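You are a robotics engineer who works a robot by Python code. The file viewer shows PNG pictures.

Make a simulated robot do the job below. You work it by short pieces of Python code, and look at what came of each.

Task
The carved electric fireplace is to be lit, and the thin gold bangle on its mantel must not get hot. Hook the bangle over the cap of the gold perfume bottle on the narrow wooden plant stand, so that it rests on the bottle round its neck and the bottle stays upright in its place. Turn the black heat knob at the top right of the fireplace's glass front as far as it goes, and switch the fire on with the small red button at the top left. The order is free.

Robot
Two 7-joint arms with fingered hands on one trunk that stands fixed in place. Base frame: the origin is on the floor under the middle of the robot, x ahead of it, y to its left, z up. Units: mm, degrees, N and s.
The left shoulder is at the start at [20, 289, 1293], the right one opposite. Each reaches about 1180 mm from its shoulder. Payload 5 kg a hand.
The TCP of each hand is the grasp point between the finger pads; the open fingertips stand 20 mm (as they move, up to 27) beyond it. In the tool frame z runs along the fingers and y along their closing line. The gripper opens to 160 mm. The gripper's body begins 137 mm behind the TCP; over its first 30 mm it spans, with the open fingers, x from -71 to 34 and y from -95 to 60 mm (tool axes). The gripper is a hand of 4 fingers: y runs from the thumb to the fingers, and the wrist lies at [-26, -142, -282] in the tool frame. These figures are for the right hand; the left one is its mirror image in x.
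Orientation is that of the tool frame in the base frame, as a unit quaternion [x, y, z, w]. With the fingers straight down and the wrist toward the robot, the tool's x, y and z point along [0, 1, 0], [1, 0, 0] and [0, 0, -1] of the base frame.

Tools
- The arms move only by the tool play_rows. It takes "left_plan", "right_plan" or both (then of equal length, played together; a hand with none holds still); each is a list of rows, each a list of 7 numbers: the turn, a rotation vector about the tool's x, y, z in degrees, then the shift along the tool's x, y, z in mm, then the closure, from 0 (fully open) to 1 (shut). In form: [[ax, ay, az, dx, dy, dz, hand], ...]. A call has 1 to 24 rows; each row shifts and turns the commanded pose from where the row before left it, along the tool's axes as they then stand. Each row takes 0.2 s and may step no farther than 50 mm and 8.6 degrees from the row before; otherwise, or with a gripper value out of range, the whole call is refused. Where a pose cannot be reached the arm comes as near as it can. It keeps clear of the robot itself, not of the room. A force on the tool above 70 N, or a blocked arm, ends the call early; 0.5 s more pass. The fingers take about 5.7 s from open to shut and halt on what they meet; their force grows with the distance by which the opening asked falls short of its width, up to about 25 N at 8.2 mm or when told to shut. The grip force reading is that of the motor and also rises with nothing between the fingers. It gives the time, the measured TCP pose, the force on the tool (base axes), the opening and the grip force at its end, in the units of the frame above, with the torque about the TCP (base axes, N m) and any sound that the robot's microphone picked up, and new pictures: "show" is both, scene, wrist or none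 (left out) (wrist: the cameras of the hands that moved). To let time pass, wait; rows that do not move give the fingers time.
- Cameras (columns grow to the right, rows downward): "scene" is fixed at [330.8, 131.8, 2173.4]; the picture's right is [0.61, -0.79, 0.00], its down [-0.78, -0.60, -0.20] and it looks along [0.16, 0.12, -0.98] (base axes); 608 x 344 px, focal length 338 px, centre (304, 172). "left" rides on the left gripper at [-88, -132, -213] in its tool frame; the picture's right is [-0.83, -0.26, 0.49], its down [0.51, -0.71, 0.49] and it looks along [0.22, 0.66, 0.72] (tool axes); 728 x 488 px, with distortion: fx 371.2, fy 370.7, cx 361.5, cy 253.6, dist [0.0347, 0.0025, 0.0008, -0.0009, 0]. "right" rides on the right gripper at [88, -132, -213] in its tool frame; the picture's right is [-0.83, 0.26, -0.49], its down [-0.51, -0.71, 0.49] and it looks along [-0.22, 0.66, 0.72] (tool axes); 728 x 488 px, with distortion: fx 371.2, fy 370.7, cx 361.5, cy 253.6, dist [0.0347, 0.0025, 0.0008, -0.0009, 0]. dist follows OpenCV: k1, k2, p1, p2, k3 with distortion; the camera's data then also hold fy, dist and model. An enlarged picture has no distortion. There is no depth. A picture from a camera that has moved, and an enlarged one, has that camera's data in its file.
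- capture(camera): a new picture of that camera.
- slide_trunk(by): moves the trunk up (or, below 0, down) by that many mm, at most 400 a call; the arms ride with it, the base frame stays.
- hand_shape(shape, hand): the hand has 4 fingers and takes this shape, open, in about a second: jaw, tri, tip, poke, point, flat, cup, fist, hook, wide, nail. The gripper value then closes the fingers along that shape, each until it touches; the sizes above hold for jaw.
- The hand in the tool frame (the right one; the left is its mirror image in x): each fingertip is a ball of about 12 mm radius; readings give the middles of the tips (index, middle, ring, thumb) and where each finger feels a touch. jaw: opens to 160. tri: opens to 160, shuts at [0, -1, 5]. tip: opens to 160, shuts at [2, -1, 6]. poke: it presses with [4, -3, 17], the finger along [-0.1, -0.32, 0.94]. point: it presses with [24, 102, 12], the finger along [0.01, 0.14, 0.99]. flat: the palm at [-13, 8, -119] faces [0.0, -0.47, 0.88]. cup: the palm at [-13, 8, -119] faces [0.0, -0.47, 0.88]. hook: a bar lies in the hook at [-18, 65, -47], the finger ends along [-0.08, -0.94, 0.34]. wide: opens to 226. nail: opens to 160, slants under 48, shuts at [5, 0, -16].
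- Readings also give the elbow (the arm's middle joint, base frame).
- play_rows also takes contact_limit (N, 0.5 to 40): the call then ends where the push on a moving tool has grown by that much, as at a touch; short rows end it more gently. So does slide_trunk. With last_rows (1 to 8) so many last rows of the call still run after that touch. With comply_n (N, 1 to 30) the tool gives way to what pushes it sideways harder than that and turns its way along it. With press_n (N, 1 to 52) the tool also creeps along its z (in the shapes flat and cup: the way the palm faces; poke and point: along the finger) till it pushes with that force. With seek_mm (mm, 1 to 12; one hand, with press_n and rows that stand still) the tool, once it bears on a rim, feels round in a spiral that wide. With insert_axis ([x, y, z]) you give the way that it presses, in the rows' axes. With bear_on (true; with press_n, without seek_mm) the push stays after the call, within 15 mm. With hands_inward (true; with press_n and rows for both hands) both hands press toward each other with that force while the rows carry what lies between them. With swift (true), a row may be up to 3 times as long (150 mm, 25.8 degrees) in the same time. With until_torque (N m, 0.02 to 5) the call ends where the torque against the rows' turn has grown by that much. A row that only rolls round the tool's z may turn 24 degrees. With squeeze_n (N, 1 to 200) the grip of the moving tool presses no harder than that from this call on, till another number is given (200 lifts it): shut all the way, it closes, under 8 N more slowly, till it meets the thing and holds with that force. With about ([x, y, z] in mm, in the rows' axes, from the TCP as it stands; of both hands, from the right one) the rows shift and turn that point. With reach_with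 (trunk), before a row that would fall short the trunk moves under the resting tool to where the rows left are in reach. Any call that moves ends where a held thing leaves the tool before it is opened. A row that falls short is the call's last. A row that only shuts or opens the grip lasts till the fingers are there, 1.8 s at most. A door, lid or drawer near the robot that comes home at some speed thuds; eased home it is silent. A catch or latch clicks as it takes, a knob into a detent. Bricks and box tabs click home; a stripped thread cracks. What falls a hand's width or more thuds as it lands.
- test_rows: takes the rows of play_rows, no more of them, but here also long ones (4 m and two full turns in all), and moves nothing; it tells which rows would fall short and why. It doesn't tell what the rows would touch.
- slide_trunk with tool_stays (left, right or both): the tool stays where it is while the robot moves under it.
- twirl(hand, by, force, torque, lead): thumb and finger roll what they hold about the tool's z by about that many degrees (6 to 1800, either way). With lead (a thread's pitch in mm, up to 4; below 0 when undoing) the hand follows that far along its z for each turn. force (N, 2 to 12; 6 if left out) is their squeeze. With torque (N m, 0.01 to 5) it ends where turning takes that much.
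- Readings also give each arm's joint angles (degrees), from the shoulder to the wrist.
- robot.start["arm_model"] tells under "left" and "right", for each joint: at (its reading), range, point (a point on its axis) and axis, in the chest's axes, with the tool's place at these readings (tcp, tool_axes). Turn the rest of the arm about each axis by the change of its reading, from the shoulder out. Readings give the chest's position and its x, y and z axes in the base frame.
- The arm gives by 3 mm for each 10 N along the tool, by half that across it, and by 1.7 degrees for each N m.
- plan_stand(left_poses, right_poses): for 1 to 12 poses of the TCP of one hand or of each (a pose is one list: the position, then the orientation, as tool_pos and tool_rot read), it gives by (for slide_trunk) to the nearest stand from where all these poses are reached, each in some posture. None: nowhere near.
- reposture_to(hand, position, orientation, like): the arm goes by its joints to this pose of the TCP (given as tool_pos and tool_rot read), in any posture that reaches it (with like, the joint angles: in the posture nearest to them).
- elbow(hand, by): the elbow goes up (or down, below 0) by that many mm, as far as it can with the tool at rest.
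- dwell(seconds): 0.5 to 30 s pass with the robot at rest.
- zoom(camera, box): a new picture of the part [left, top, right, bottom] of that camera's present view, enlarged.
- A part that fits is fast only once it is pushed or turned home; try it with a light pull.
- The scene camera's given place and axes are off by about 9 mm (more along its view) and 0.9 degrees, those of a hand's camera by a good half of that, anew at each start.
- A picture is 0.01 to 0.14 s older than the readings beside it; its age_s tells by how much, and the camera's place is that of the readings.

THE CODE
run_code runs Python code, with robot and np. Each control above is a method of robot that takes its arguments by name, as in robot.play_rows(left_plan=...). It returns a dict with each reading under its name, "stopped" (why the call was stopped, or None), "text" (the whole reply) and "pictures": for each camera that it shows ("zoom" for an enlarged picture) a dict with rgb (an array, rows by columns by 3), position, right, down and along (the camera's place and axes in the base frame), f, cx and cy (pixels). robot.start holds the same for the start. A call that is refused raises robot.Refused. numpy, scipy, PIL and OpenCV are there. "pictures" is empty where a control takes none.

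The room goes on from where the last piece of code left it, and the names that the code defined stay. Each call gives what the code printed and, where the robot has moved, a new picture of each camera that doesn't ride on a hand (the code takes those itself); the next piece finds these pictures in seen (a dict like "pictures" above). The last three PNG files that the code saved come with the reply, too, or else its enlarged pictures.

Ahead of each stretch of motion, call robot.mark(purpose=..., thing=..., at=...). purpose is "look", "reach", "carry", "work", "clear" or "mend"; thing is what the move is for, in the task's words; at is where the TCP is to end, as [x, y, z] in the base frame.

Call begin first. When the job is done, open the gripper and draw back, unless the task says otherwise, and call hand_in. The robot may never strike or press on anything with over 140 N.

Request:
begin()

```text
The code runs in /workdir/runs/start0.
time: 0.0
left_tool_pos: [527.1, 660.4, 1428.4]
left_tool_rot: [0.707, 0.707, 0.0, 0.0]
left_ft_force: [-0.7, 0.3, 0.5]
left_moment: [0.03, -0.02, 0.03]
left_width: 159.1
left_grip_force: 0.0
left_shape: jaw
left_fingertips: [[-10.6, 91.0, 5.5], [18.7, 92.4, 6.1], [48.0, 92.8, -0.1], [-0.2, -93.1, 3.2]]
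left_joint angles: [145.8, -5.0, -82.6, 85.7, -108.9, 85.9, 101.1]
left_elbow: [274.0, 280.6, 1660.8]
right_tool_pos: [411.8, 68.0, 1368.0]
right_tool_rot: [0.707, 0.707, -0.001, 0.002]
right_ft_force: [-0.9, 0.4, 0.8]
right_moment: [0.0, -0.03, 0.01]
right_width: 159.7
right_grip_force: 0.0
right_shape: jaw
right_fingertips: [[10.8, 91.3, 4.6], [-19.4, 91.8, 6.1], [-48.2, 93.3, -0.1], [-0.1, -92.9, 3.1]]
right_joint angles: [153.2, 15.2, 83.1, 111.5, 113.5, 81.4, -87.0]
right_elbow: [224.5, -375.5, 1684.3]
trunk travel left (down, up): [-294.0, 396.0]
chest position: [7.0, 3.7, 1292.5]
chest axes: [[1.0, 0.0, -0.0054], [0.0, 1.0, -0.0027], [0.0054, 0.0027, 1.0]]
at 0 s; pictures: scene
```

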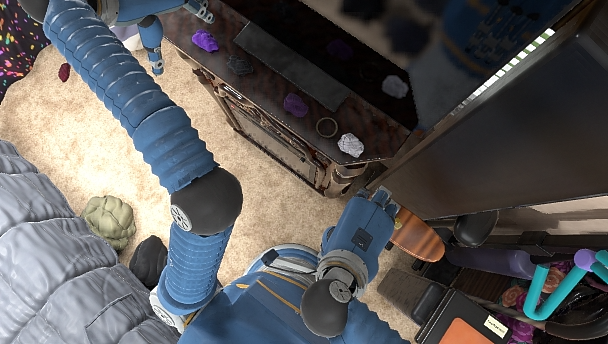

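```python
from PIL import Image
import cv2, json
print(robot.start.keys())
print(robot.start['arm_model'])
def save(p,name,scale=1):
    im=Image.fromarray(np.array(p['rgb']).astype(np.uint8))
    if scale!=1: im=im.resize((im.width*scale,im.height*scale),Image.LANCZOS)
    im.save(name)
pl=robot.capture(camera='left')['pictures']['left']
pr=robot.capture(camera='right')['pictures']['right']
ps=robot.capture(camera='scene')['pictures']['scene']
save(pl,'l.png');save(pr,'r.png');save(ps,'s.png',2)
for p in (pl,pr,ps): print({k:v for k,v in p.items() if k!='rgb'})
```

```text
dict_keys(['stopped', 'text', 'time', 'left_tool_pos', 'left_tool_rot', 'left_ft_force', 'left_moment', 'left_width', 'left_grip_force', 'left_shape', 'left_fingertips', 'left_joint angles', 'left_elbow', 'right_tool_pos', 'right_tool_rot', 'right_ft_force', 'right_moment', 'right_width', 'right_grip_force', 'right_shape', 'right_fingertips', 'right_joint angles', 'right_elbow', 'trunk travel left (down, up)', 'chest position', 'chest axes', 'pictures', 'arm_model'])
{'left': {'at': [145.81, -5.03, -82.59, 85.69, -108.9, 85.88, 101.13], 'range': [[-66.0, 170.0], [-23.0, 147.0], [-147.0, 147.0], [2.0, 144.0], [-164.0, 164.0], [-115.0, 115.0], [-172.0, 172.0]], 'point': [[13.0, 204.8, 1.5], [13.0, 285.6, 1.8], [87.5, 273.5, 112.7], [266.7, 279.6, 371.6], [311.5, 403.2, 408.8], [366.8, 677.8, 427.0], [400.3, 678.0, 383.4]], 'axis': [[0.0, -1.0, -0.0027], [-0.8302, -0.0015, 0.5574], [-0.5553, 0.0898, -0.8268], [-0.817, 0.127, 0.5625], [-0.1969, -0.9783, -0.065], [-0.7774, 0.1962, -0.5977], [-0.61, -0.0034, 0.7924]], 'slides': [False, False, False, False, False, False, False], 'tcp': [512.1, 652.6, 146.4], 'tool_axes': [[0.0005, 1.0, 0.0047], [0.9999, -0.0006, 0.0103], [0.0103, 0.0046, -0.9999]]}, 'right':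 {'at': [153.15, 15.2, 83.15, 111.45, 113.51, 81.41, -86.99], 'range': [[-66.0, 170.0], [-23.0, 147.0], [-147.0, 147.0], [2.0, 144.0], [-164.0, 164.0], [-115.0, 115.0], [-172.0, 172.0]], 'point': [[13.0, -211.7, 0.4], [13.0, -292.5, 0.2], [70.9, -328.0, 115.9], [213.6, -377.7, 392.3], [236.9, -243.6, 403.1], [250.9, 33.8, 362.2], [284.4, 34.0, 318.6]], 'axis': [[0.0, -1.0, -0.0027], [0.8946, 0.0012, -0.4468], [0.4312, -0.2646, 0.8626], [-0.8743, 0.1139, 0.4719], [0.0499, 0.988, -0.1459], [-0.7915, -0.0499, -0.6091], [0.6097, 0.0033, -0.7926]], 'slides': [False, False, False, False, False, False, False], 'tcp': [396.1, 61.4, 81.8], 'tool_axes': [[0.0001, 1.0, 0.0042], [1.0, -0.0001, 0.0099], [0.0099, 0.0042, -0.9999]]}}
{'position': array([ 395.8,  573.3, 1640. ]), 'right': array([-0.2588, -0.8358, -0.4841]), 'down': array([-0.7103,  0.5044, -0.491 ]), 'along': array([ 0.6547,  0.2168, -0.7242]), 'f': 371.2, 'cx': 361.5, 'cy': 253.6, 'fy': 370.7, 'dist': array([ 0.0347,  0.0025,  0.0008, -0.0009,  0.    ]), 'model': 'radial', 'age_s': 0.071}
{'position': array([ 280.2,  156.6, 1580.2]), 'right': array([ 0.2604, -0.8339,  0.4867]), 'down': array([-0.7101, -0.5069, -0.4887]), 'along': array([ 0.6542, -0.2184, -0.7241]), 'f': 371.2, 'cx': 361.5, 'cy': 253.6, 'fy': 370.7, 'dist': array([ 0.0347,  0.0025,  0.0008, -0.0009,  0.    ]), 'model': 'radial', 'age_s': 0.085}
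{'position': array([ 330.8,  131.8, 2173.4]), 'right': array([ 0.6087, -0.7934,  0.    ]), 'down': array([-0.7781, -0.5969, -0.1957]), 'along': array([ 0.1553,  0.1191, -0.9807]), 'f': 338.4, 'cx': 304.0, 'cy': 172.0, 'age_s': 0.101}
at 0 s; pictures: l.png, r.png, s.png
```

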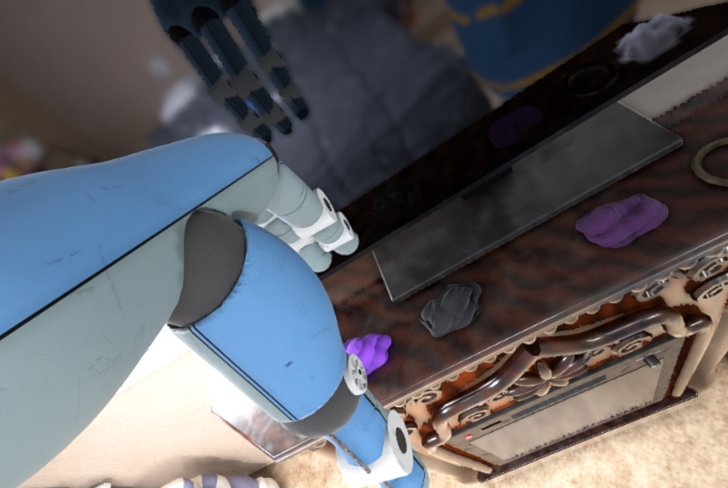

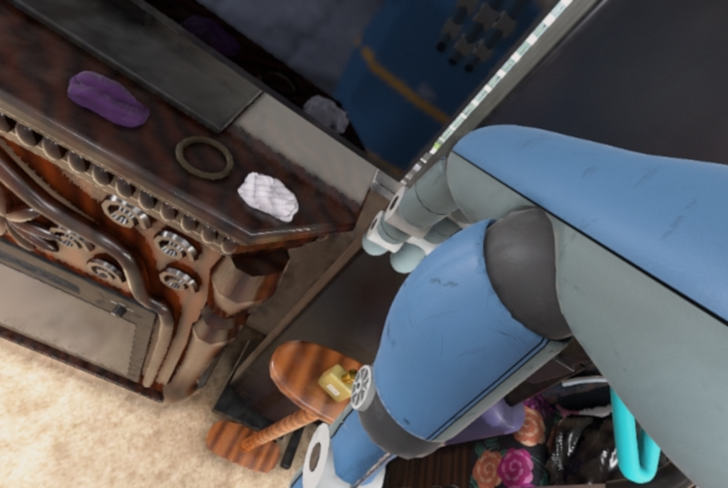

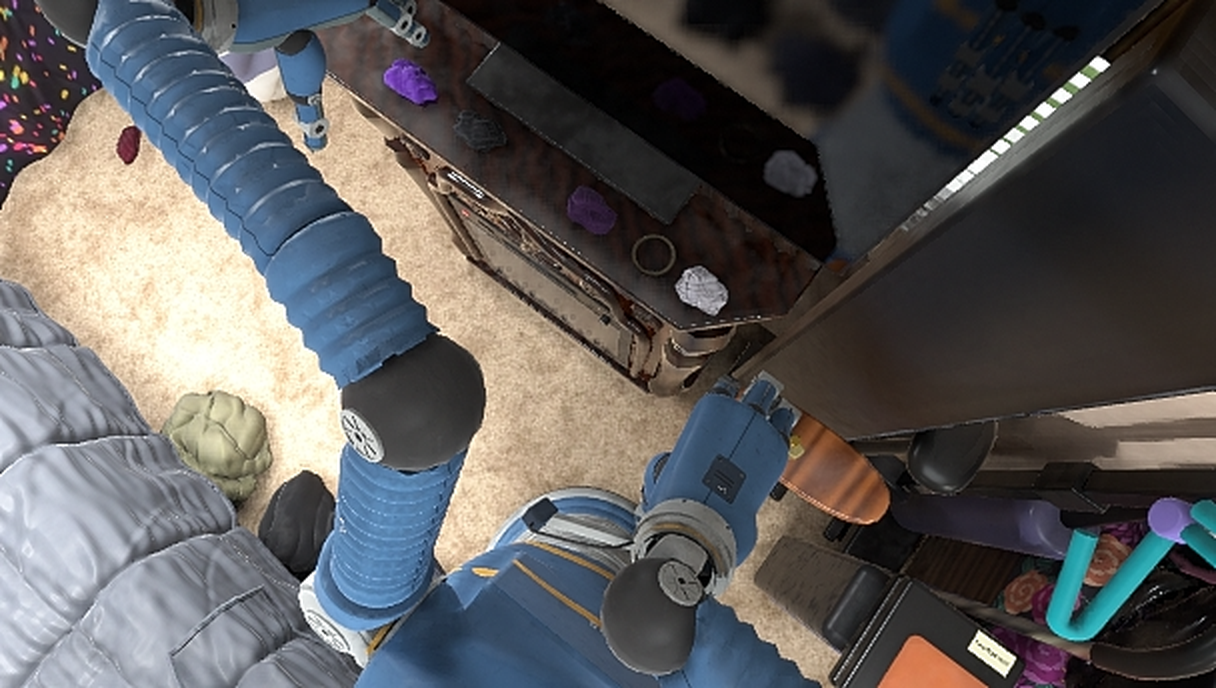

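```python
Z={}
def zoom(cam,box,name=None):
    r=robot.zoom(camera=cam,box=box)
    p=r['pictures']['zoom']
    if name:
        Z[name]=p; save(p,name+'.png')
    return p
p=zoom('scene',[290,95,390,175],'s_bangle')
print({k:v for k,v in p.items() if k!='rgb'},p['rgb'].shape)
p=zoom('right',[160,115,320,235],'r_bangle')
print({k:v for k,v in p.items() if k!='rgb'},p['rgb'].shape)
p=zoom('right',[260,325,400,435],'r_bottle')
print({k:v for k,v in p.items() if k!='rgb'},p['rgb'].shape)
```

```text
{'position': array([ 330.8,  131.8, 2173.4]), 'right': array([ 0.6087, -0.7934,  0.    ]), 'down': array([-0.7781, -0.5969, -0.1957]), 'along': array([ 0.1553,  0.1191, -0.9807]), 'f': 1455.2, 'cx': 149.2, 'cy': 331.1, 'age_s': 0.101} (344, 608, 3)
{'position': array([ 280.2,  156.6, 1580.2]), 'right': array([ 0.2604, -0.8339,  0.4867]), 'down': array([-0.7101, -0.5069, -0.4887]), 'along': array([ 0.6542, -0.2184, -0.7241]), 'f': 1506.4, 'cx': 851.7, 'cy': 560.4, 'age_s': 0.085} (485, 728, 3)
{'position': array([ 280.2,  156.6, 1580.2]), 'right': array([ 0.2604, -0.8339,  0.4867]), 'down': array([-0.7101, -0.5069, -0.4887]), 'along': array([ 0.6542, -0.2184, -0.7241]), 'f': 1657.1, 'cx': 503.4, 'cy': -317.8, 'age_s': 0.085} (485, 728, 3)
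at 0 s; pictures: s_bangle.png, r_bangle.png, r_bottle.png
```

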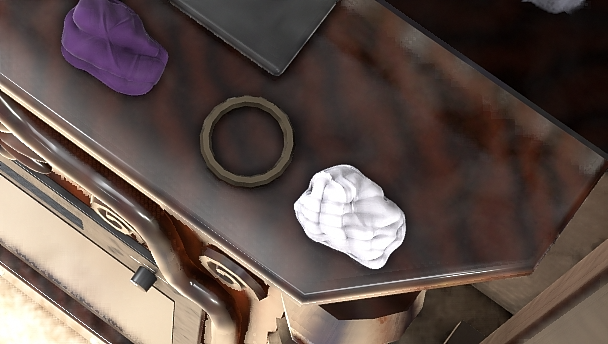

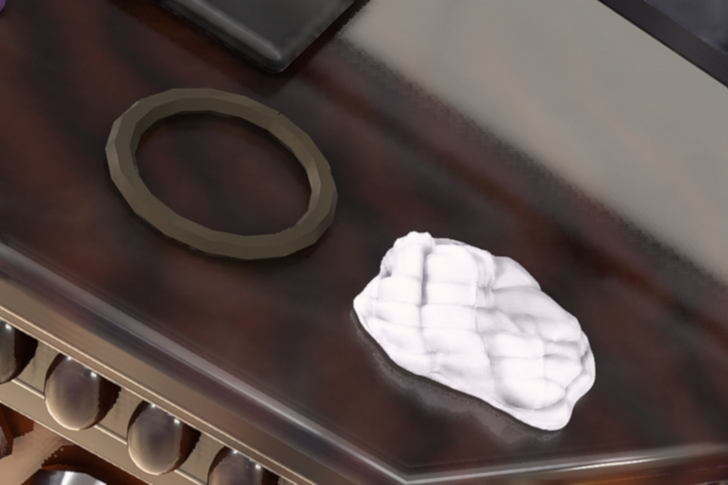

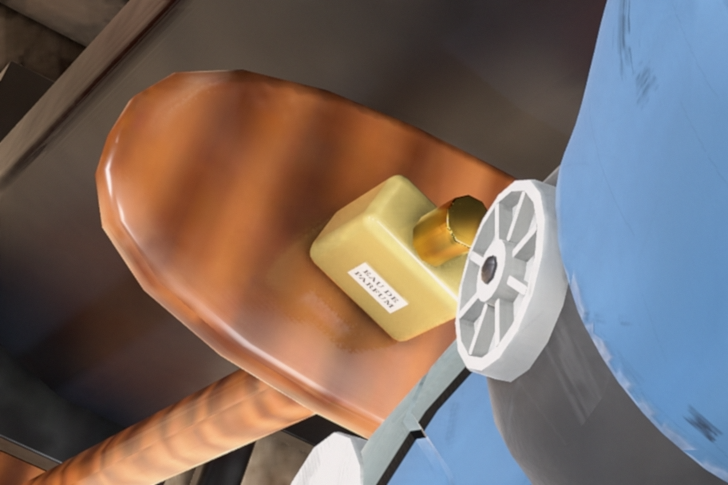

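```python
p=zoom('right',[60,260,180,360],'r_knob')
p=zoom('left',[430,390,550,480],'l_button')
p=zoom('left',[600,320,720,410],'l_knob')
```

```text
at 0 s; pictures: r_knob.png, l_button.png, l_knob.png
```

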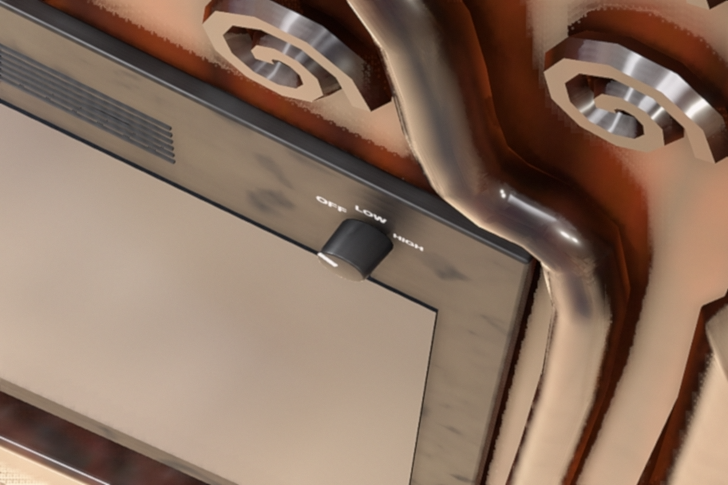

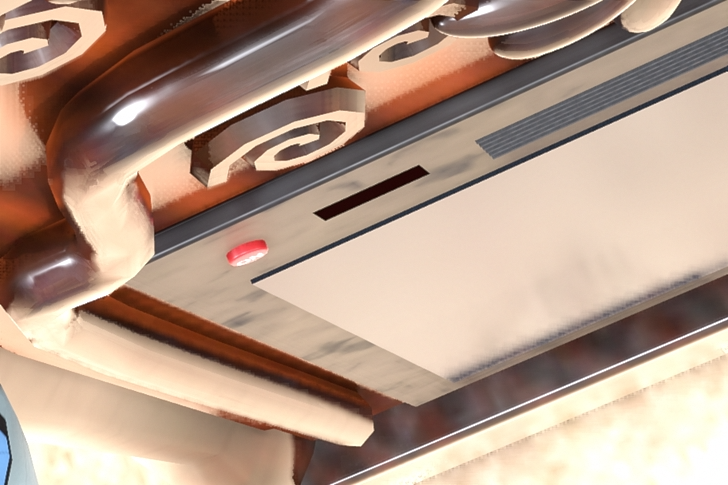

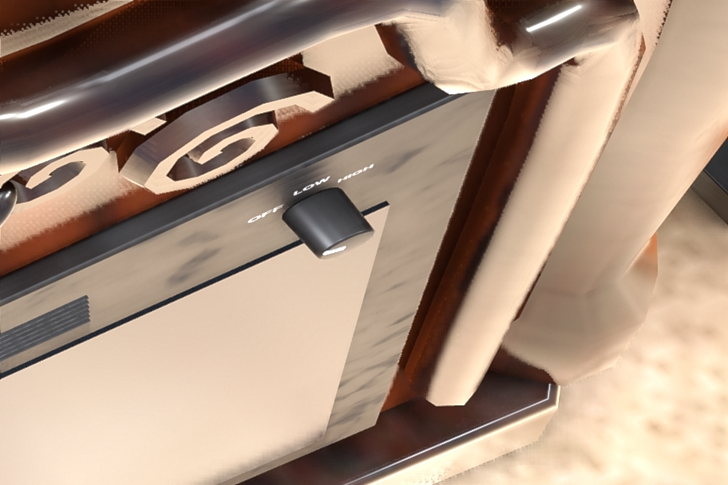

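```python
p=zoom('scene',[215,85,275,125],'s_button')
p=zoom('scene',[290,145,350,185],'s_knob')
p=zoom('scene',[370,195,470,275],'s_stand')
```

```text
at 0 s; pictures: s_button.png, s_knob.png, s_stand.png
```

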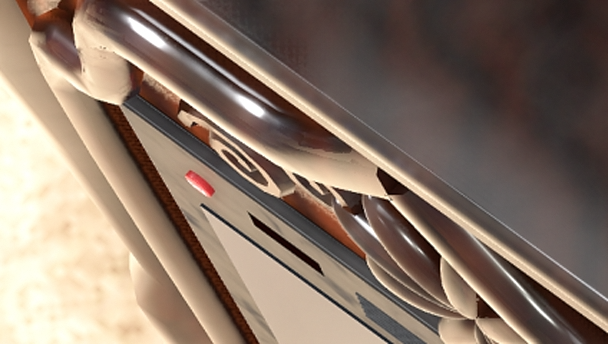

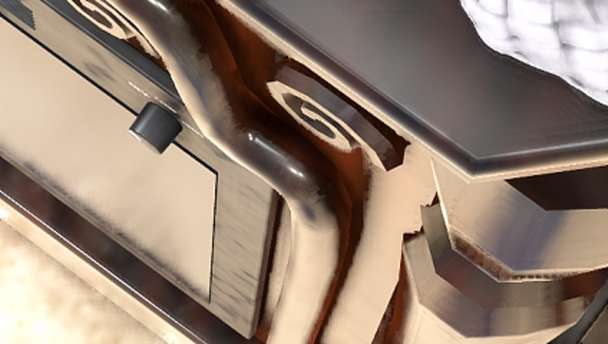

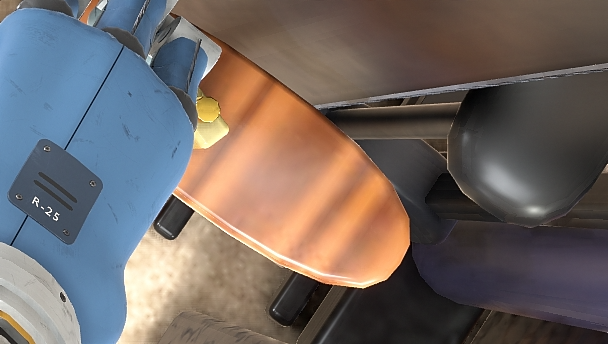

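```python
p=zoom('left',[600,90,728,200],'l_bangle')
p=zoom('left',[350,220,500,350],'l_tvbase')
p=zoom('scene',[210,10,310,90],'s_tvbase')
```

```text
at 0 s; pictures: l_bangle.png, l_tvbase.png, s_tvbase.png
```

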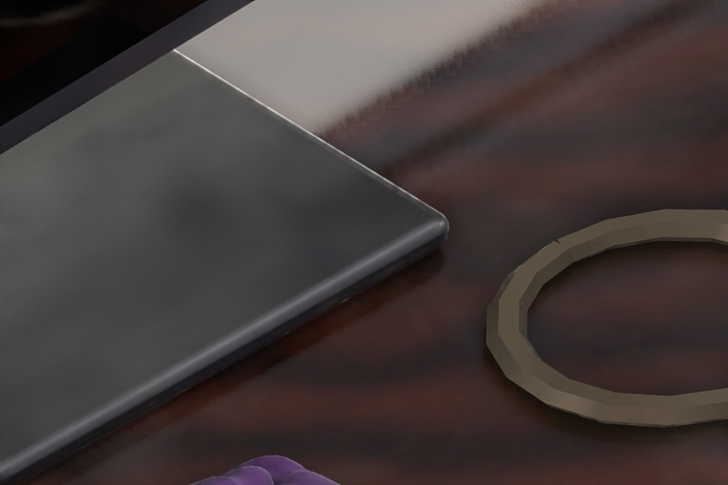

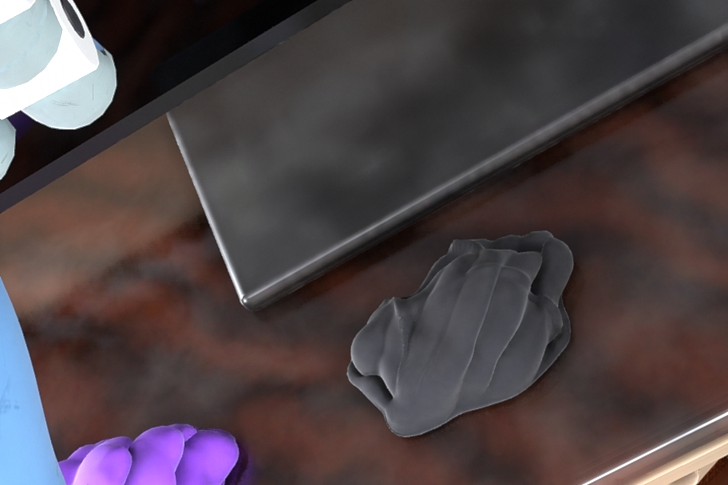

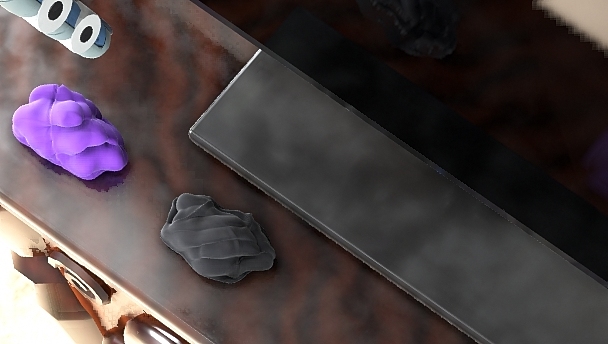

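```python
from scipy.spatial.transform import Rotation as Rot
np.set_printoptions(precision=2,suppress=True,linewidth=150)
def ray(p,u,v):
    if 'dist' in p and p.get('dist') is not None:
        K=np.array([[p['f'],0,p['cx']],[0,p['fy'],p['cy']],[0,0,1]])
        x,y=cv2.undistortPoints(np.array([[[u,v]]],float),K,np.array(p['dist']))[0,0]
    else:
        x=(u-p['cx'])/p['f'];y=(v-p['cy'])/p.get('fy',p['f'])
    d=x*np.array(p['right'])+y*np.array(p['down'])+np.array(p['along'])
    return np.array(p['position'],float),d/np.linalg.norm(d)
def proj(p,X):
    X=np.atleast_2d(X)-np.array(p['position'])
    c=np.stack([X@p['right'],X@p['down'],X@p['along']],1)
    if 'dist' in p and p.get('dist') is not None:
        K=np.array([[p['f'],0,p['cx']],[0,p['fy'],p['cy']],[0,0,1]])
        return cv2.projectPoints(c,np.zeros(3),np.zeros(3),K,np.array(p['dist']))[0][:,0]
    return np.stack([p['cx']+p['f']*c[:,0]/c[:,2],p['cy']+p.get('fy',p['f'])*c[:,1]/c[:,2]],1)
def tri(obs):
    A=np.zeros((3,3));b=np.zeros(3);R=[]
    for n,u,v in obs:
        o,d=ray(Z[n],u,v);M=np.eye(3)-np.outer(d,d);A+=M;b+=M@o;R.append((o,d,M))
    X=np.linalg.solve(A,b)
    return X,[round(float(np.linalg.norm(M@(X-o))),1) for o,d,M in R]
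def onz(n,u,v,z):
    o,d=ray(Z[n],u,v);return o+d*(z-o[2])/d[2]
Z['l0']=pl;Z['r0']=pr;Z['s0']=ps
OB={
'tvR':[('s_bangle',277,73),('r_bangle',278,66),('l_bangle',445,223)],
'tvL':[('s_tvbase',190,134),('l_tvbase',245,301)],
'knobface':[('s_knob',145,141),('r_knob',341,267),('l_knob',346,244)],
'glassTR':[('s_knob',217,173),('r_knob',437,310),('l_knob',388,203)],
'glassTL':[('s_button',201,205),('l_button',251,282)],
'button':[('s_button',198,185),('l_button',249,257)],
'mantelcorner':[('s_bangle',303,296),('r_bangle',405,477)],
'cap':[('s_stand',208,109),('r_bottle',468,219)],
'bangle':[('s_bangle',247,141),('r_bangle',221,172)],
'dispL':[('s_button',251,212),('l_button',313,213)],
'ventR':[('r_knob',173,126),('l_knob',88,295)],
}
for k,o in OB.items(): print(k,*tri(o))
```

```text
tvR [ 685.1   291.   1199.76] [2.5, 3.4, 2.1]
tvL [ 684.23  684.89 1201.14] [0.4, 0.4]
knobface [592.12 353.46 659.15] [10.8, 8.4, 4.0]
glassTR [610.89 318.45 605.97] [11.4, 8.2, 4.5]
glassTL [610.89 788.52 608.47] [6.3, 6.3]
button [608.43 773.2  665.51] [6.3, 6.3]
mantelcorner [ 573.49  183.02 1179.81] [0.7, 0.7]
cap [ 587.15 -101.55  935.38] [7.0, 7.0]
bangle [ 637.76  282.49 1187.09] [2.3, 2.3]
dispL [613.58 739.24 667.54] [6.4, 6.4]
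ventR [603.58 442.58 676.23] [2.7, 2.7]
at 0 s; pictures: none, as the robot has not moved
```

```python
S=robot.start
def pose(r,h): return np.array(r[h+'_tool_pos'],float),Rot.from_quat(r[h+'_tool_rot']).as_matrix()
def tips(r,h):
    t,R=pose(r,h);return np.array(r[h+'_fingertips'])@R.T+t
def overlay(p,pts,name,rad=12,col=(255,0,0)):
    im=np.ascontiguousarray(np.array(p['rgb']).astype(np.uint8))
    for X in np.atleast_2d(pts):
        d=X-p['position'];L=np.linalg.norm(d);d/=L
        a=np.cross(d,[0.3,0.2,1]);a/=np.linalg.norm(a);b=np.cross(d,a)
        th=np.linspace(0,2*np.pi,48)
        uv=proj(p,X+rad*(np.outer(np.cos(th),a)+np.outer(np.sin(th),b)))
        cv2.polylines(im,[np.round(uv*16).astype(np.int32)],True,col,1,cv2.LINE_AA,4)
    Image.fromarray(im).save(name)
p=zoom('right',[345,200,465,290],'r_tips');overlay(p,tips(S,'right'),'r_tips.png')
p=zoom('left',[260,195,380,285],'l_tips');overlay(p,tips(S,'left'),'l_tips.png')
p=zoom('scene',[130,0,230,85],'s_ltips');overlay(p,tips(S,'left'),'s_ltips.png')
```

```text
at 0 s; pictures: r_tips.png, l_tips.png, s_ltips.png
```

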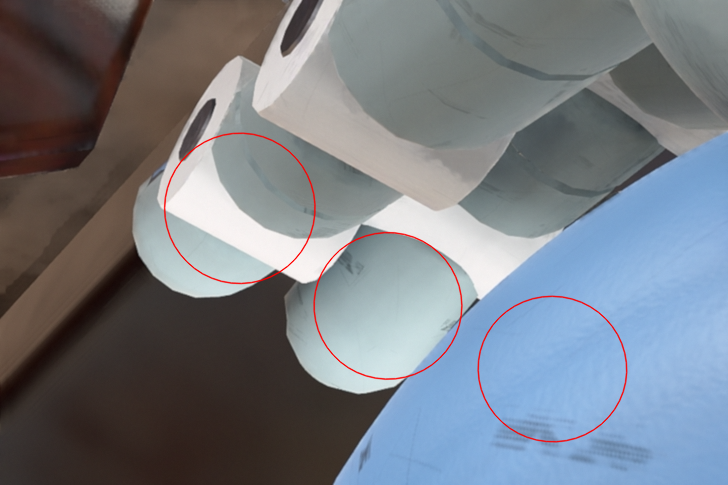

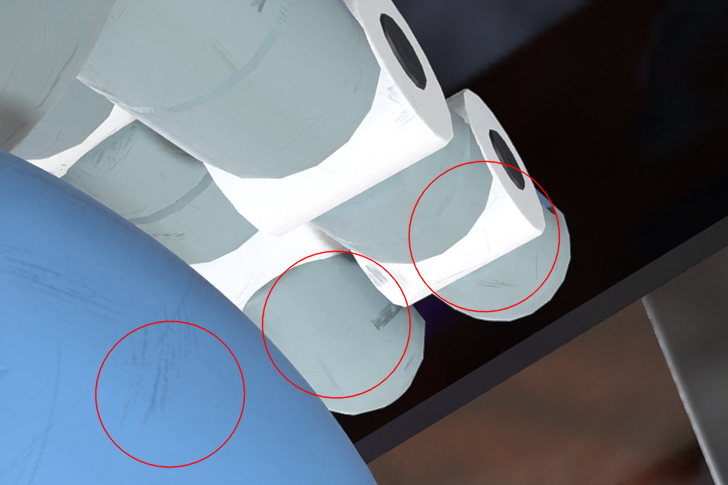

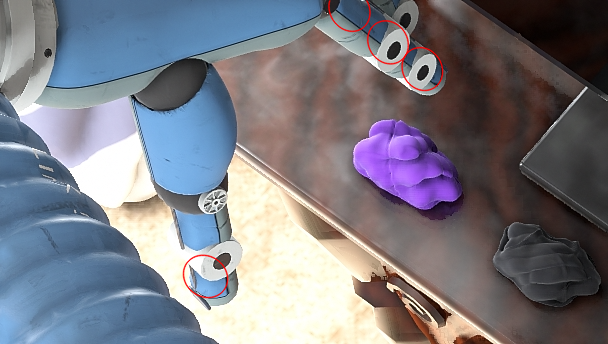

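```python
p=zoom('right',[90,320,210,410],'r_low')
p=zoom('right',[290,160,410,250],'r_mback')
p=zoom('right',[590,380,728,488],'r_teal')
```

```text
at 0 s; pictures: r_low.png, r_mback.png, r_teal.png
```

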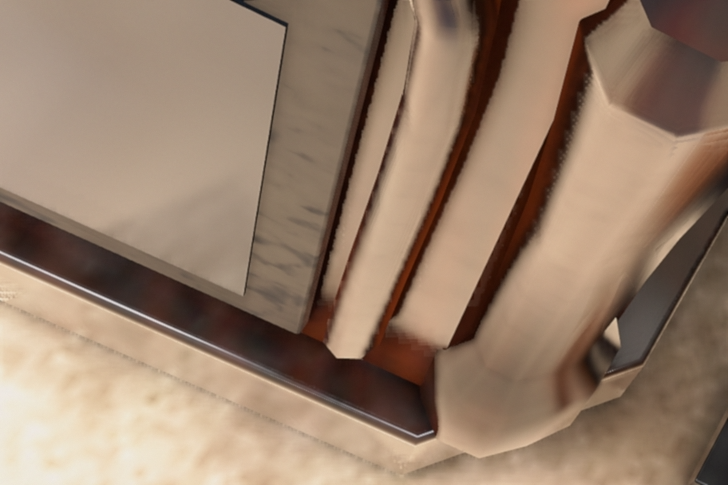

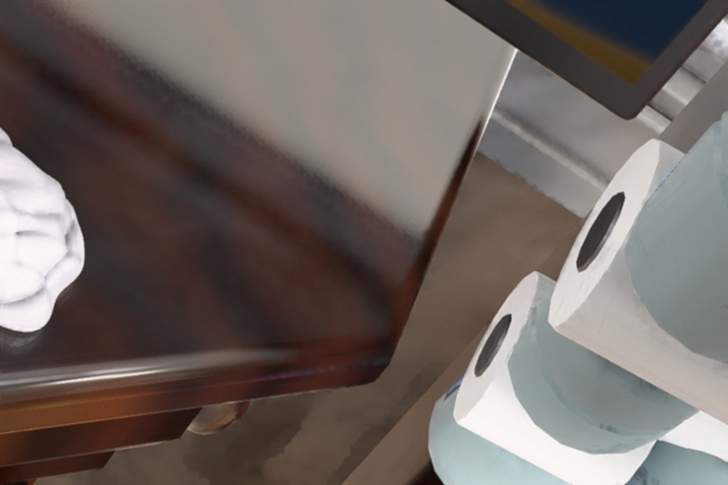

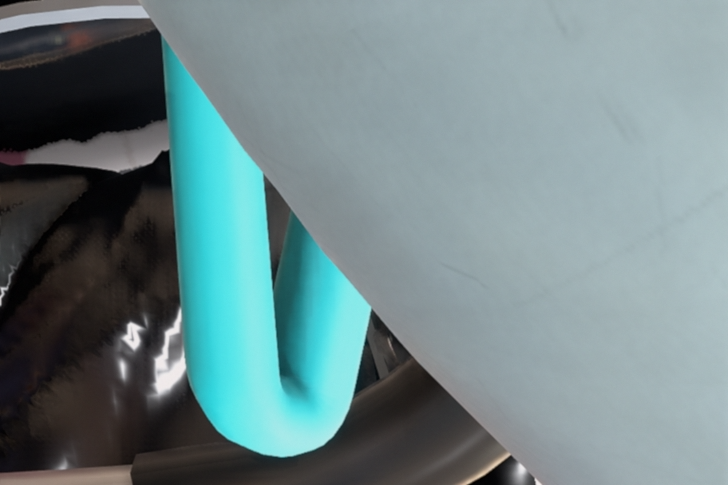

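```python
p=zoom('scene',[305,105,350,150],'s_bangle2')
p=zoom('right',[165,125,245,190],'r_bangle2')
p=zoom('scene',[380,205,420,240],'s_bottle2')
```

```text
at 0 s; pictures: s_bangle2.png, r_bangle2.png, s_bottle2.png
```

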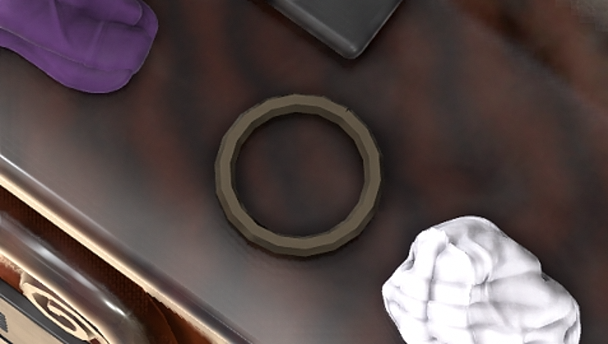

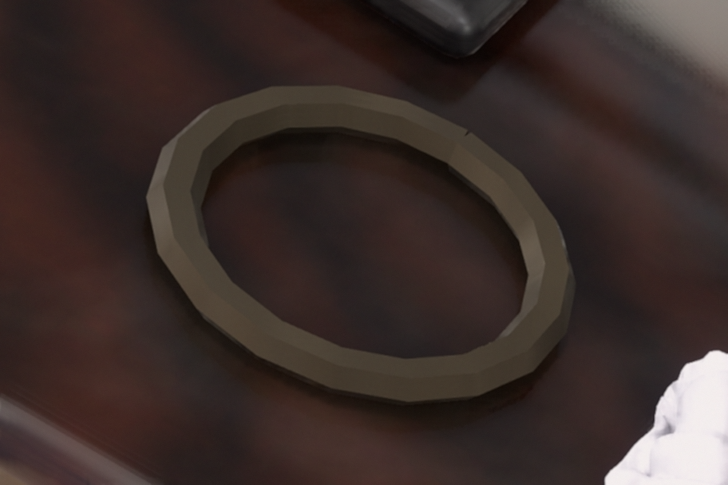

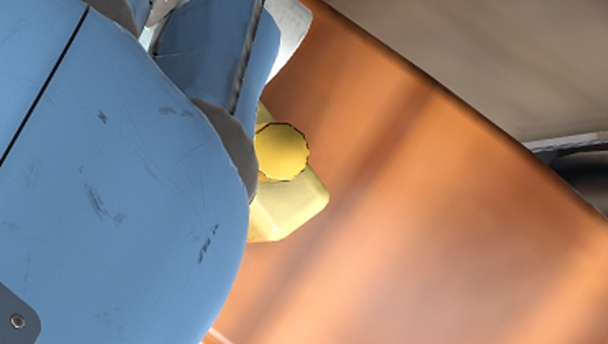

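```python
from scipy.optimize import least_squares
CAM={'s':np.zeros(6),'r':np.zeros(6),'l':np.zeros(6)}
def corr(p,c):
    R=np.stack([p['right'],p['down'],p['along']],1)
    R2=R@Rot.from_rotvec(np.radians(c[:3])).as_matrix()
    q=dict(p);q['position']=np.array(p['position'])+R@c[3:]
    q['right'],q['down'],q['along']=R2.T
    return q
def C(n): return corr(Z[n],CAM[n[0]])
OB={
'tvR':[('s_bangle2',353,55),('r_bangle2',462,46),('l_bangle',445,225)],
'tvL':[('s_tvbase',190,134),('l_tvbase',245,301)],
'knobface':[('s_knob',145,141),('r_knob',341,267),('l_knob',346,244)],
'glassTR':[('s_knob',217,173),('r_knob',437,310),('l_knob',388,203)],
'glassBR':[('s_knob',210,303),('r_low',244,295),('l_knob',326,431)],
'frameBR':[('s_knob',252,340),('r_low',298,333),('l_knob',375,425)],
'frameBL':[('l_button',416,406)],
'glassTL':[('s_button',201,205),('l_button',251,282)],
'button':[('s_button',198,185),('l_button',249,257)],
'mantelcorner':[('s_knob',472,167),('r_bangle',405,479)],
'cap':[('s_bottle2',280,151),('r_bottle',468,220)],
'seam':[('s_bangle2',347,110),('r_bangle2',468,132),('l_bangle',557,241)],
'dispL':[('s_button',250,212),('l_button',313,213)],
'dispR':[('s_button',324,275),('l_button',429,174)],
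'ventR':[('r_knob',173,126),('l_knob',88,295)],
'ventRb':[('r_knob',175,164),('l_knob',90,332),('s_knob',39,26)],
}
tr=tips(S,'right');tl=tips(S,'left')
KN=[('r_tips',207,223,tr[0],1.0),('r_tips',359,320,tr[1],1.0),('l_tips',496,246,tl[0],1.0),('l_tips',352,341,tl[1],1.0),
    ('s_ltips',426,74,tl[0],2.5),('s_ltips',216,285,tl[3],3.5)]
def cons(P):
    r=[]
    r+=[(P['glassTL'][2]-P['glassTR'][2])/0.7,(P['tvL'][2]-P['tvR'][2])/1.5,(P['frameBL'][2]-P['frameBR'][2])/1.0]
    r+=list((P['glassTR'][:2]-P['glassBR'][:2])/0.7)
    r+=list((P['ventR'][:2]-P['ventRb'][:2])/1.0)
    u=P['glassTL']-P['glassTR'];u[2]=0;u/=np.linalg.norm(u);n=np.array([u[1],-u[0],0])
    for k in ['frameBR','frameBL','dispL','dispR','ventR']: r.append((P[k]-P['glassTR'])@n/1.5)
    return r
def BA(verbose=True):
    keys=list(OB)
    X0=[]
    for k in keys:
        X0.append(tri(OB[k])[0] if len(OB[k])>1 else onz(*OB[k][0],200))
    x0=np.concatenate([CAM['s'],CAM['r'],CAM['l'],np.ravel(X0)])
    def res(x,show=False):
        c={'s':x[:6],'r':x[6:12],'l':x[12:18]}
        P={k:x[18+3*i:21+3*i] for i,k in enumerate(keys)}
        r=list(c['s']/[.55,.55,.55,5,5,8])+list(c['r']/[.33,.33,.33,3,3,4])+list(c['l']/[.33,.33,.33,3,3,4])
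        cache={}
        def cam(n):
            if n not in cache: cache[n]=corr(Z[n],c[n[0]])
            return cache[n]
        for k in keys:
            ee=[]
            for n,u,v in OB[k]:
                p=cam(n);d=(P[k]-p['position'])@p['along']
                e=(proj(p,P[k])[0]-[u,v])*d/p['f'];ee.append(np.round(np.linalg.norm(e),1))
                r+=list(e/(0.3+d/2000))
            if show: print(k,P[k],ee)
        for n,u,v,X,s in KN:
            p=cam(n);d=(X-p['position'])@p['along']
            e=(proj(p,X)[0]-[u,v])*d/p['f'];r+=list(e/s)
            if show: print(n,e)
        r+=cons(P)
        return np.array(r)
    s=least_squares(res,x0)
    x=s.x;CAM['s'],CAM['r'],CAM['l']=x[:6],x[6:12],x[12:18]
    cov=np.linalg.inv(s.jac.T@s.jac);sd=np.sqrt(np.diag(cov))
    if verbose: res(x,True);print(CAM,'cost',s.cost)
    return {k:x[18+3*i:21+3*i] for i,k in enumerate(keys)},{k:sd[18+3*i:21+3*i] for i,k in enumerate(keys)}
P,SD=BA()
print({k:SD[k] for k in ['seam','cap','button','knobface']})
```

```text
tvR [ 681.34  289.2  1207.07] [np.float64(0.6), np.float64(0.6), np.float64(0.6)]
tvL [ 682.44  683.63 1208.31] [np.float64(0.9), np.float64(0.5)]
knobface [589.54 352.68 669.75] [np.float64(0.5), np.float64(0.6), np.float64(0.6)]
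glassTR [607.89 317.56 617.88] [np.float64(0.6), np.float64(0.2), np.float64(0.3)]
glassBR [607.37 317.   181.38] [np.float64(1.5), np.float64(1.5), np.float64(1.8)]
frameBR [609.28 283.42 134.68] [np.float64(1.3), np.float64(1.0), np.float64(0.9)]
frameBL [608.52 823.22 134.72] [np.float64(0.2)]
glassTL [607.86 787.8  617.85] [np.float64(0.8), np.float64(0.1)]
button [604.59 771.8  677.  ] [np.float64(0.2), np.float64(0.1)]
mantelcorner [ 559.24  179.64 1207.53] [np.float64(0.1), np.float64(0.0)]
cap [570.68 -91.79 978.53] [np.float64(0.4), np.float64(0.2)]
seam [ 660.94  277.56 1207.77] [np.float64(0.6), np.float64(0.6), np.float64(0.5)]
dispL [608.55 737.26 682.44] [np.float64(0.4), np.float64(0.1)]
dispR [607.57 687.57 666.5 ] [np.float64(0.2), np.float64(0.1)]
ventR [608.03 442.52 681.08] [np.float64(0.3), np.float64(0.5)]
ventRb [607.62 443.55 637.62] [np.float64(1.0), np.float64(2.6), np.float64(3.7)]
r_tips [ 0.72 -0.05]
r_tips [0.28 0.09]
l_tips [-0.21  0.7 ]
l_tips [-0.36 -0.64]
s_ltips [-0.33  1.31]
s_ltips [-0.51 -0.12]
{'s': array([ -0.61,  -0.31,   0.6 ,   1.23,  -6.57, -12.78]), 'r': array([ 0.54, -0.  , -0.01,  4.49,  0.61,  1.26]), 'l': array([ 0.44, -0.16,  0.2 , -0.57,  0.49, -5.95])} cost 36.59140294674687
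{'seam': array([2.53, 0.95, 2.98]), 'cap': array([3.35, 2.89, 6.19]), 'button': array([ 3.05,  4.11, 11.74]), 'knobface': array([2.63, 1.39, 7.58])}
at 0 s; pictures: none, as the robot has not moved
```

```python
def tri(obs):
    A=np.zeros((3,3));b=np.zeros(3);R=[]
    for n,u,v in obs:
        o,d=ray(C(n),u,v);M=np.eye(3)-np.outer(d,d);A+=M;b+=M@o;R.append((o,d,M))
    X=np.linalg.solve(A,b)
    return X,[round(float(np.linalg.norm(M@(X-o))),1) for o,d,M in R]
def onz(n,u,v,z):
    o,d=ray(C(n),u,v);return o+d*(z-o[2])/d[2]
def onx(n,u,v,x):
    o,d=ray(C(n),u,v);return o+d*(x-o[0])/d[0]
def ortho(n,z,xr,yr,s=4,grid=10):
    # top view: x up, y left
    xs=np.arange(xr[1],xr[0],-1/s);ys=np.arange(yr[1],yr[0],-1/s)
    X,Y=np.meshgrid(xs,ys,indexing='ij')
    p=C(n);uv=proj(p,np.stack([X.ravel(),Y.ravel(),np.full(X.size,z)],1)).reshape(*X.shape,2).astype(np.float32)
    im=cv2.remap(np.array(p['rgb']).astype(np.uint8),uv[...,0],uv[...,1],cv2.INTER_LINEAR)
    o=im.copy()
    for x in np.arange(np.ceil(xr[0]/grid)*grid,xr[1],grid):
        r=int((xr[1]-x)*s);cv2.line(o,(0,r),(im.shape[1],r),(0,255,0),1)
        if x%(2*grid)==0: cv2.putText(im,str(int(x)),(2,r),0,0.35,(255,255,0));cv2.putText(o,str(int(x)),(2,r),0,0.35,(255,255,0))
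    for y in np.arange(np.ceil(yr[0]/grid)*grid,yr[1],grid):
        c=int((yr[1]-y)*s);cv2.line(o,(c,0),(c,im.shape[0]),(0,255,0),1)
        if y%(2*grid)==0: cv2.putText(im,str(int(y)),(c,10),0,0.35,(255,255,0));cv2.putText(o,str(int(y)),(c,10),0,0.35,(255,255,0))
    return cv2.addWeighted(im,0.8,o,0.2,0)
Image.fromarray(np.hstack([ortho('s_bangle',1204,(545,720),(170,380),3),ortho('r_bangle',1204,(545,720),(170,380),3)])).save('o1.png')
Image.fromarray(np.hstack([ortho('s0',880,(100,1000),(-700,400),0.7,50),ortho('r0',880,(100,1000),(-700,400),0.7,50)])).save('o2.png')
for z in (945,950,955): print('shoulder',z,onz('r_bottle',399,175,z),onz('r_bottle',368,215,z),onz('s_bottle2',330,200,z),onz('s_bottle2',280,238,z))
for z in (870,880,890,900): print('foot',z,onz('r_bottle',310,255,z),onz('r_bottle',397,342,z),onz('s_bottle2',247,242,z))
print('TV corner',tri([('r_mback',630,119),('s0',412,130)]))
print('cap dia',57/C('s_bottle2')['f']*((P['cap']-C('s0')['position'])@C('s0')['along']))
```

```text
shoulder 945 [590.18 -69.19 945.  ] [567.96 -61.82 945.  ] [ 573.71 -122.44  945.  ] [ 551.21 -115.49  945.  ]
shoulder 950 [587.76 -67.45 950.  ] [565.71 -60.14 950.  ] [ 572.75 -121.41  950.  ] [ 550.34 -114.48  950.  ]
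shoulder 955 [585.33 -65.71 955.  ] [563.46 -58.46 955.  ] [ 571.79 -120.38  955.  ] [ 549.47 -113.48  955.  ]
foot 870 [572.32 -67.06 870.  ] [ 554.72 -119.85  870.  ] [ 555.29 -121.11  870.  ]
foot 880 [568.23 -63.98 880.  ] [ 550.88 -116.02  880.  ] [ 553.61 -119.18  880.  ]
foot 890 [564.15 -60.89 890.  ] [ 547.04 -112.19  890.  ] [ 551.94 -117.25  890.  ]
foot 900 [560.06 -57.81 900.  ] [ 543.21 -108.37  900.  ] [ 550.26 -115.31  900.  ]
TV corner (array([ 747.13,   55.49, 1260.43]), [16.2, 16.2])
cap dia 20.484164496274268
at 0 s; pictures: o1.png, o2.png
```

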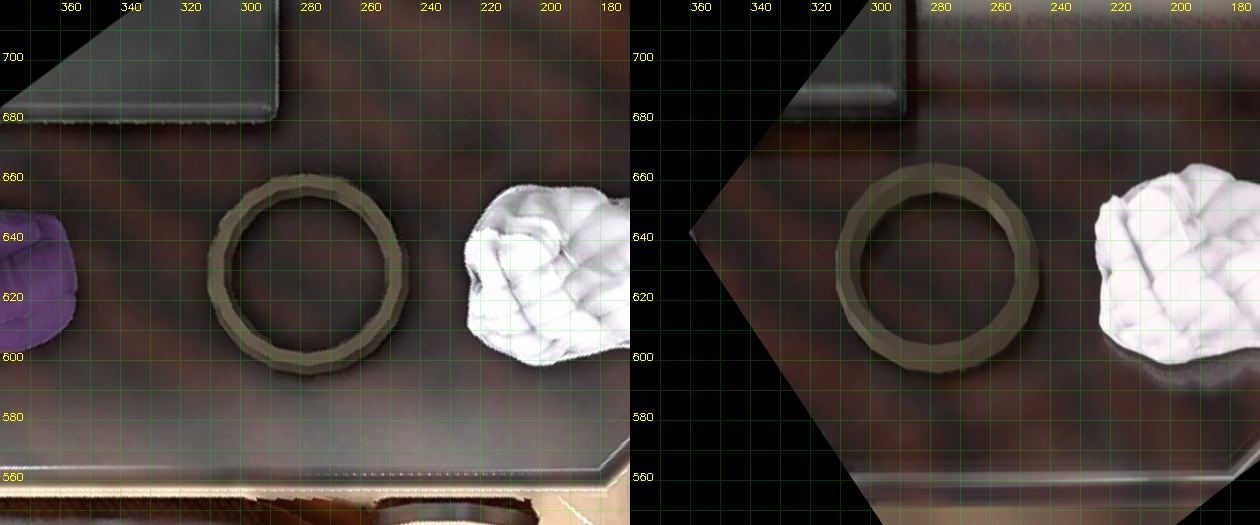

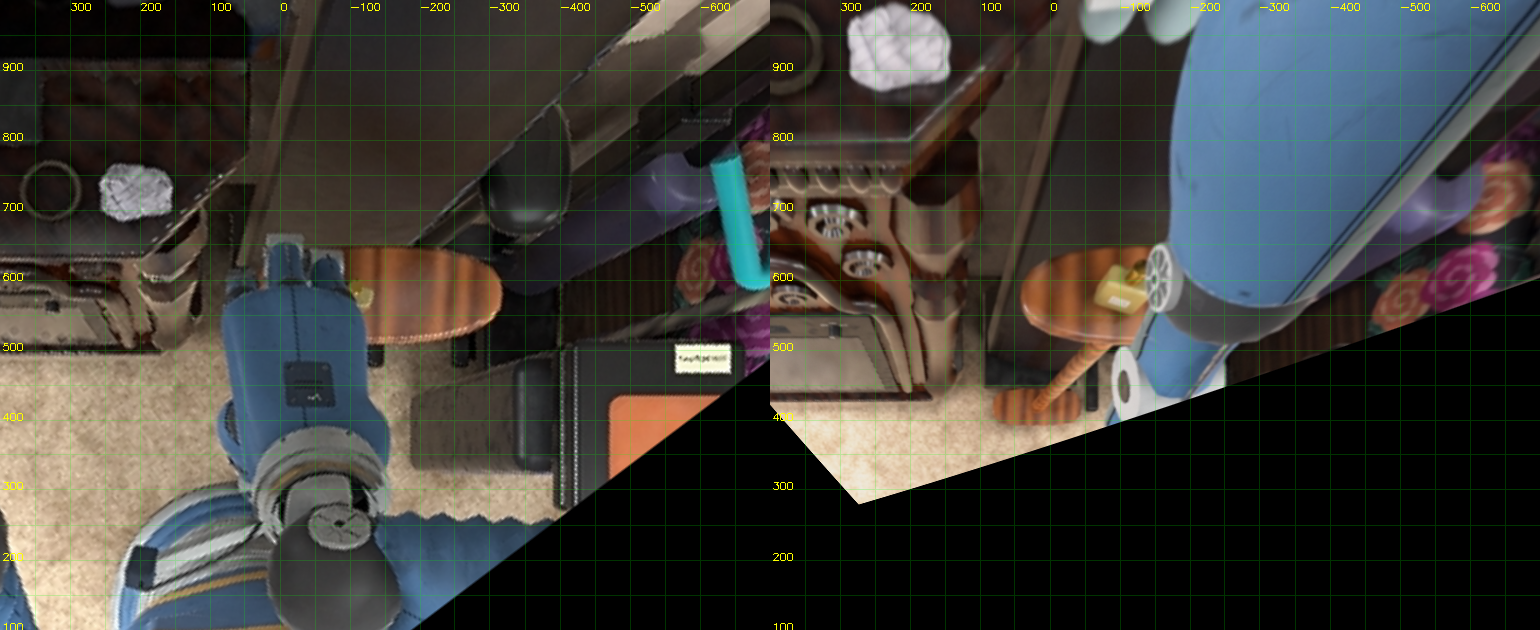

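```python
from scipy.spatial.transform import Slerp
from scipy.interpolate import CubicSpline, PchipInterpolator
def Rdown(th,tilt=0):
    t=np.radians(th);y=np.array([np.cos(t),np.sin(t),0]);z=np.array([0,0,-1.]);x=np.cross(y,z)
    return np.stack([x,y,z],1)@Rot.from_rotvec([np.radians(tilt),0,0]).as_matrix()
def torows(p0,R0,poses):
    rows=[]
    for p,R,g in poses:
        rv=np.degrees(Rot.from_matrix(R0.T@R).as_rotvec());d=R0.T@(p-p0)
        rows.append([*map(float,rv),*map(float,d),float(g)]);p0,R0=p,R
    return rows
def bez(pts,t):
    pts=[np.array(p,float) for p in pts]
    while len(pts)>1: pts=[a*(1-t)+b*t for a,b in zip(pts[:-1],pts[1:])]
    return pts[0]
def ease(n):
    k=max(1,min(4,n//3));v=np.array([min(1,(i+1)/(k+1),(n-i)/(k+1)) for i in range(n)]);return np.cumsum(v)/v.sum()
def path(p0,R0,ctrl,R1,g0,g1,n,rfrac=1.0):
    tt=np.linspace(0,1,200);B=np.array([bez([p0]+list(ctrl),t) for t in tt])
    L=np.r_[0,np.cumsum(np.linalg.norm(np.diff(B,axis=0),axis=1))]+tt*1e-6;L/=L[-1]
    sl=Slerp([0,1],Rot.from_matrix([R0,R1]));out=[]
    for s in ease(n):
        s=min(s,1.0);t=np.interp(s,L,tt)
        out.append((bez([p0]+list(ctrl),t),sl(min(1,s/rfrac)).as_matrix(),g0+(g1-g0)*s))
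    return out
def brief(r,h):
    print('stopped:',r['stopped'],'t',r['time'])
    for k,v in r.items():
        if k.startswith(h) or k in('sound','chest position','trunk travel left (down, up)'): print('  ',k,v)
def quat(R): return [float(v) for v in Rot.from_matrix(R).as_quat()]
p0,R0=pose(S,'right')
for th in (-35,0,30):
    ps_=[(np.array([629,277,1270.]),Rdown(th),.5),(np.array([629,277,1203.]),Rdown(th),.5),(np.array([600,230,1270.]),Rdown(th),.5),(np.array([540,-60,1250.]),Rdown(-14),.5),(np.array([570,-92,955.]),Rdown(-14),.5)]
    print(th,robot.test_rows(right_plan=torows(p0,R0,ps_))['text'])
```

```text
-35 right hand would fall short: row 1, 2 (row 1: joint 2 at its end (1 is at the shoulder); short by 24.0 mm and 2.0 degrees; another posture of the arm reaches the last pose; with reach_with the robot looks for a place from which the rows are in reach)
right fingertips at the last pose, as now bent (base frame): [[658.0, -102.0, 950.0], [652.0, -132.0, 949.0], [646.0, -160.0, 955.0], [477.0, -69.0, 953.0]]
0 every row is in reach
right fingertips at the last pose, as now bent (base frame): [[658.0, -102.0, 950.0], [652.0, -132.0, 949.0], [646.0, -160.0, 955.0], [477.0, -69.0, 953.0]]
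30 every row is in reach
right fingertips at the last pose, as now bent (base frame): [[658.0, -102.0, 950.0], [652.0, -132.0, 949.0], [646.0, -160.0, 955.0], [477.0, -69.0, 953.0]]
at 0 s; pictures: scene
```

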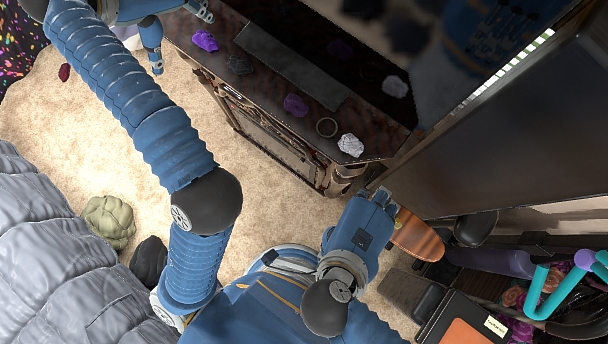

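```python
robot.mark(purpose='reach',thing='thin gold bangle',at=[629,277,1207])
r=robot.hand_shape(shape='nail',hand='right');print(r['text']);last=r
Z['r1']=robot.capture(camera='right')['pictures']['right'];save(Z['r1'],'r1.png')
```

```text
time: 0.9
left_tool_pos: [526.6, 660.7, 1428.4]
left_tool_rot: [0.707, 0.707, -0.001, 0.0]
left_ft_force: [-0.1, -0.5, -0.7]
left_moment: [-0.01, 0.0, -0.01]
left_width: 159.1
left_grip_force: 0.1
left_shape: jaw
left_fingertips: [[-10.6, 91.0, 5.5], [18.7, 92.4, 6.1], [48.0, 92.8, -0.1], [-0.2, -93.1, 3.2]]
left_joint angles: [145.8, -4.9, -82.6, 85.6, -108.9, 85.9, 101.2]
left_elbow: [278.7, 283.4, 1659.4]
right_tool_pos: [410.7, 69.3, 1368.6]
right_tool_rot: [0.707, 0.707, -0.002, 0.002]
right_ft_force: [-0.3, 0.0, 0.3]
right_moment: [0.0, 0.01, -0.01]
right_width: 151.8
right_grip_force: 0.1
right_shape: nail
right_fingertips: [[1.1, 90.9, 3.3], [-15.0, -6.4, -66.7], [-45.3, -10.8, -83.6], [-0.1, -92.9, 3.1]]
right_joint angles: [153.2, 15.1, 83.1, 111.3, 113.6, 81.5, -87.0]
right_elbow: [225.0, -375.8, 1687.5]
trunk travel left (down, up): [-294.0, 396.0]
chest position: [6.5, 3.7, 1292.5]
chest axes: [[1.0, 0.0, -0.0052], [0.0, 1.0, -0.0027], [0.0052, 0.0027, 1.0]]
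at 1 s; pictures: scene, r1.png
```

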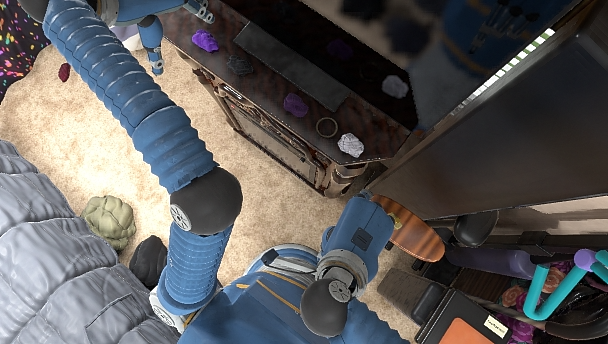

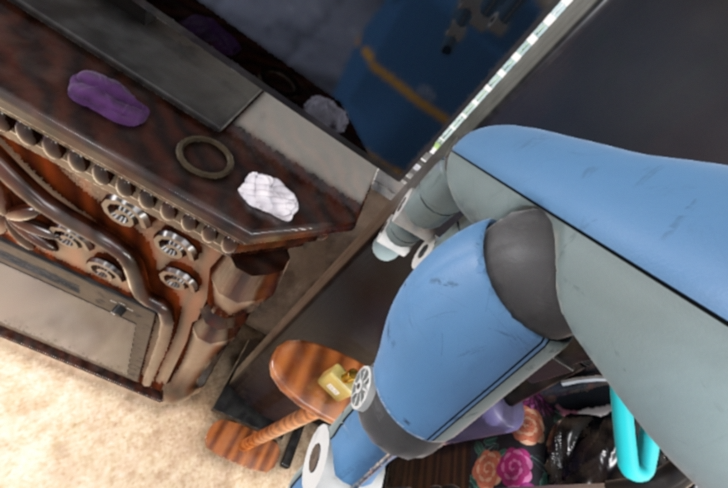

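```python
p0,R0=pose(last,'right')
ps_=path(p0,R0,[[600,255,1350],[629,277,1265]],Rdown(-12),0.0,0.5,15)
ps_=[(p,R,min(0.5,0.036*(i+1))) for i,(p,R,g) in enumerate(ps_)]
rows=torows(p0,R0,ps_)
t=robot.test_rows(right_plan=rows)['text'];print(t)
if t.startswith('every'):
    r=robot.play_rows(right_plan=rows,show='wrist');last=r;brief(r,'right');CMD={'right':ps_[-1]}
    Z['r2']=robot.capture(camera='right')['pictures']['right'];save(Z['r2'],'r2.png')
    Z['l2']=robot.capture(camera='left')['pictures']['left'];save(Z['l2'],'l2.png')
```

```text
every row is in reach
right fingertips at the last pose, as now bent (base frame): [[717.0, 257.0, 1263.0], [618.0, 261.0, 1341.0], [608.0, 233.0, 1354.0], [537.0, 295.0, 1264.0]]
stopped: None t 8.0
   right_tool_pos [627.5, 275.5, 1267.3]
   right_tool_rot [0.777, 0.629, 0.001, -0.002]
   right_ft_force [1.7, -0.1, -0.3]
   right_moment [-0.04, -0.02, 0.0]
   right_width 78.7
   right_grip_force 0.1
   right_shape nail
   right_fingertips [[-0.1, 52.1, 6.4], [-16.9, -6.0, -74.5], [-44.7, -11.1, -87.1], [-0.6, -53.6, 5.3]]
   right_joint angles [135.0, -18.8, 69.8, 64.1, 106.2, 80.0, -90.9]
   right_elbow [320.5, -114.4, 1575.4]
   right joints allow a turn about the tool's z of [10.0, -70.0]
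   trunk travel left (down, up) [-294.0, 396.0]
   chest position [7.8, 6.0, 1292.2]
at 8 s; pictures: scene, r2.png, l2.png
```

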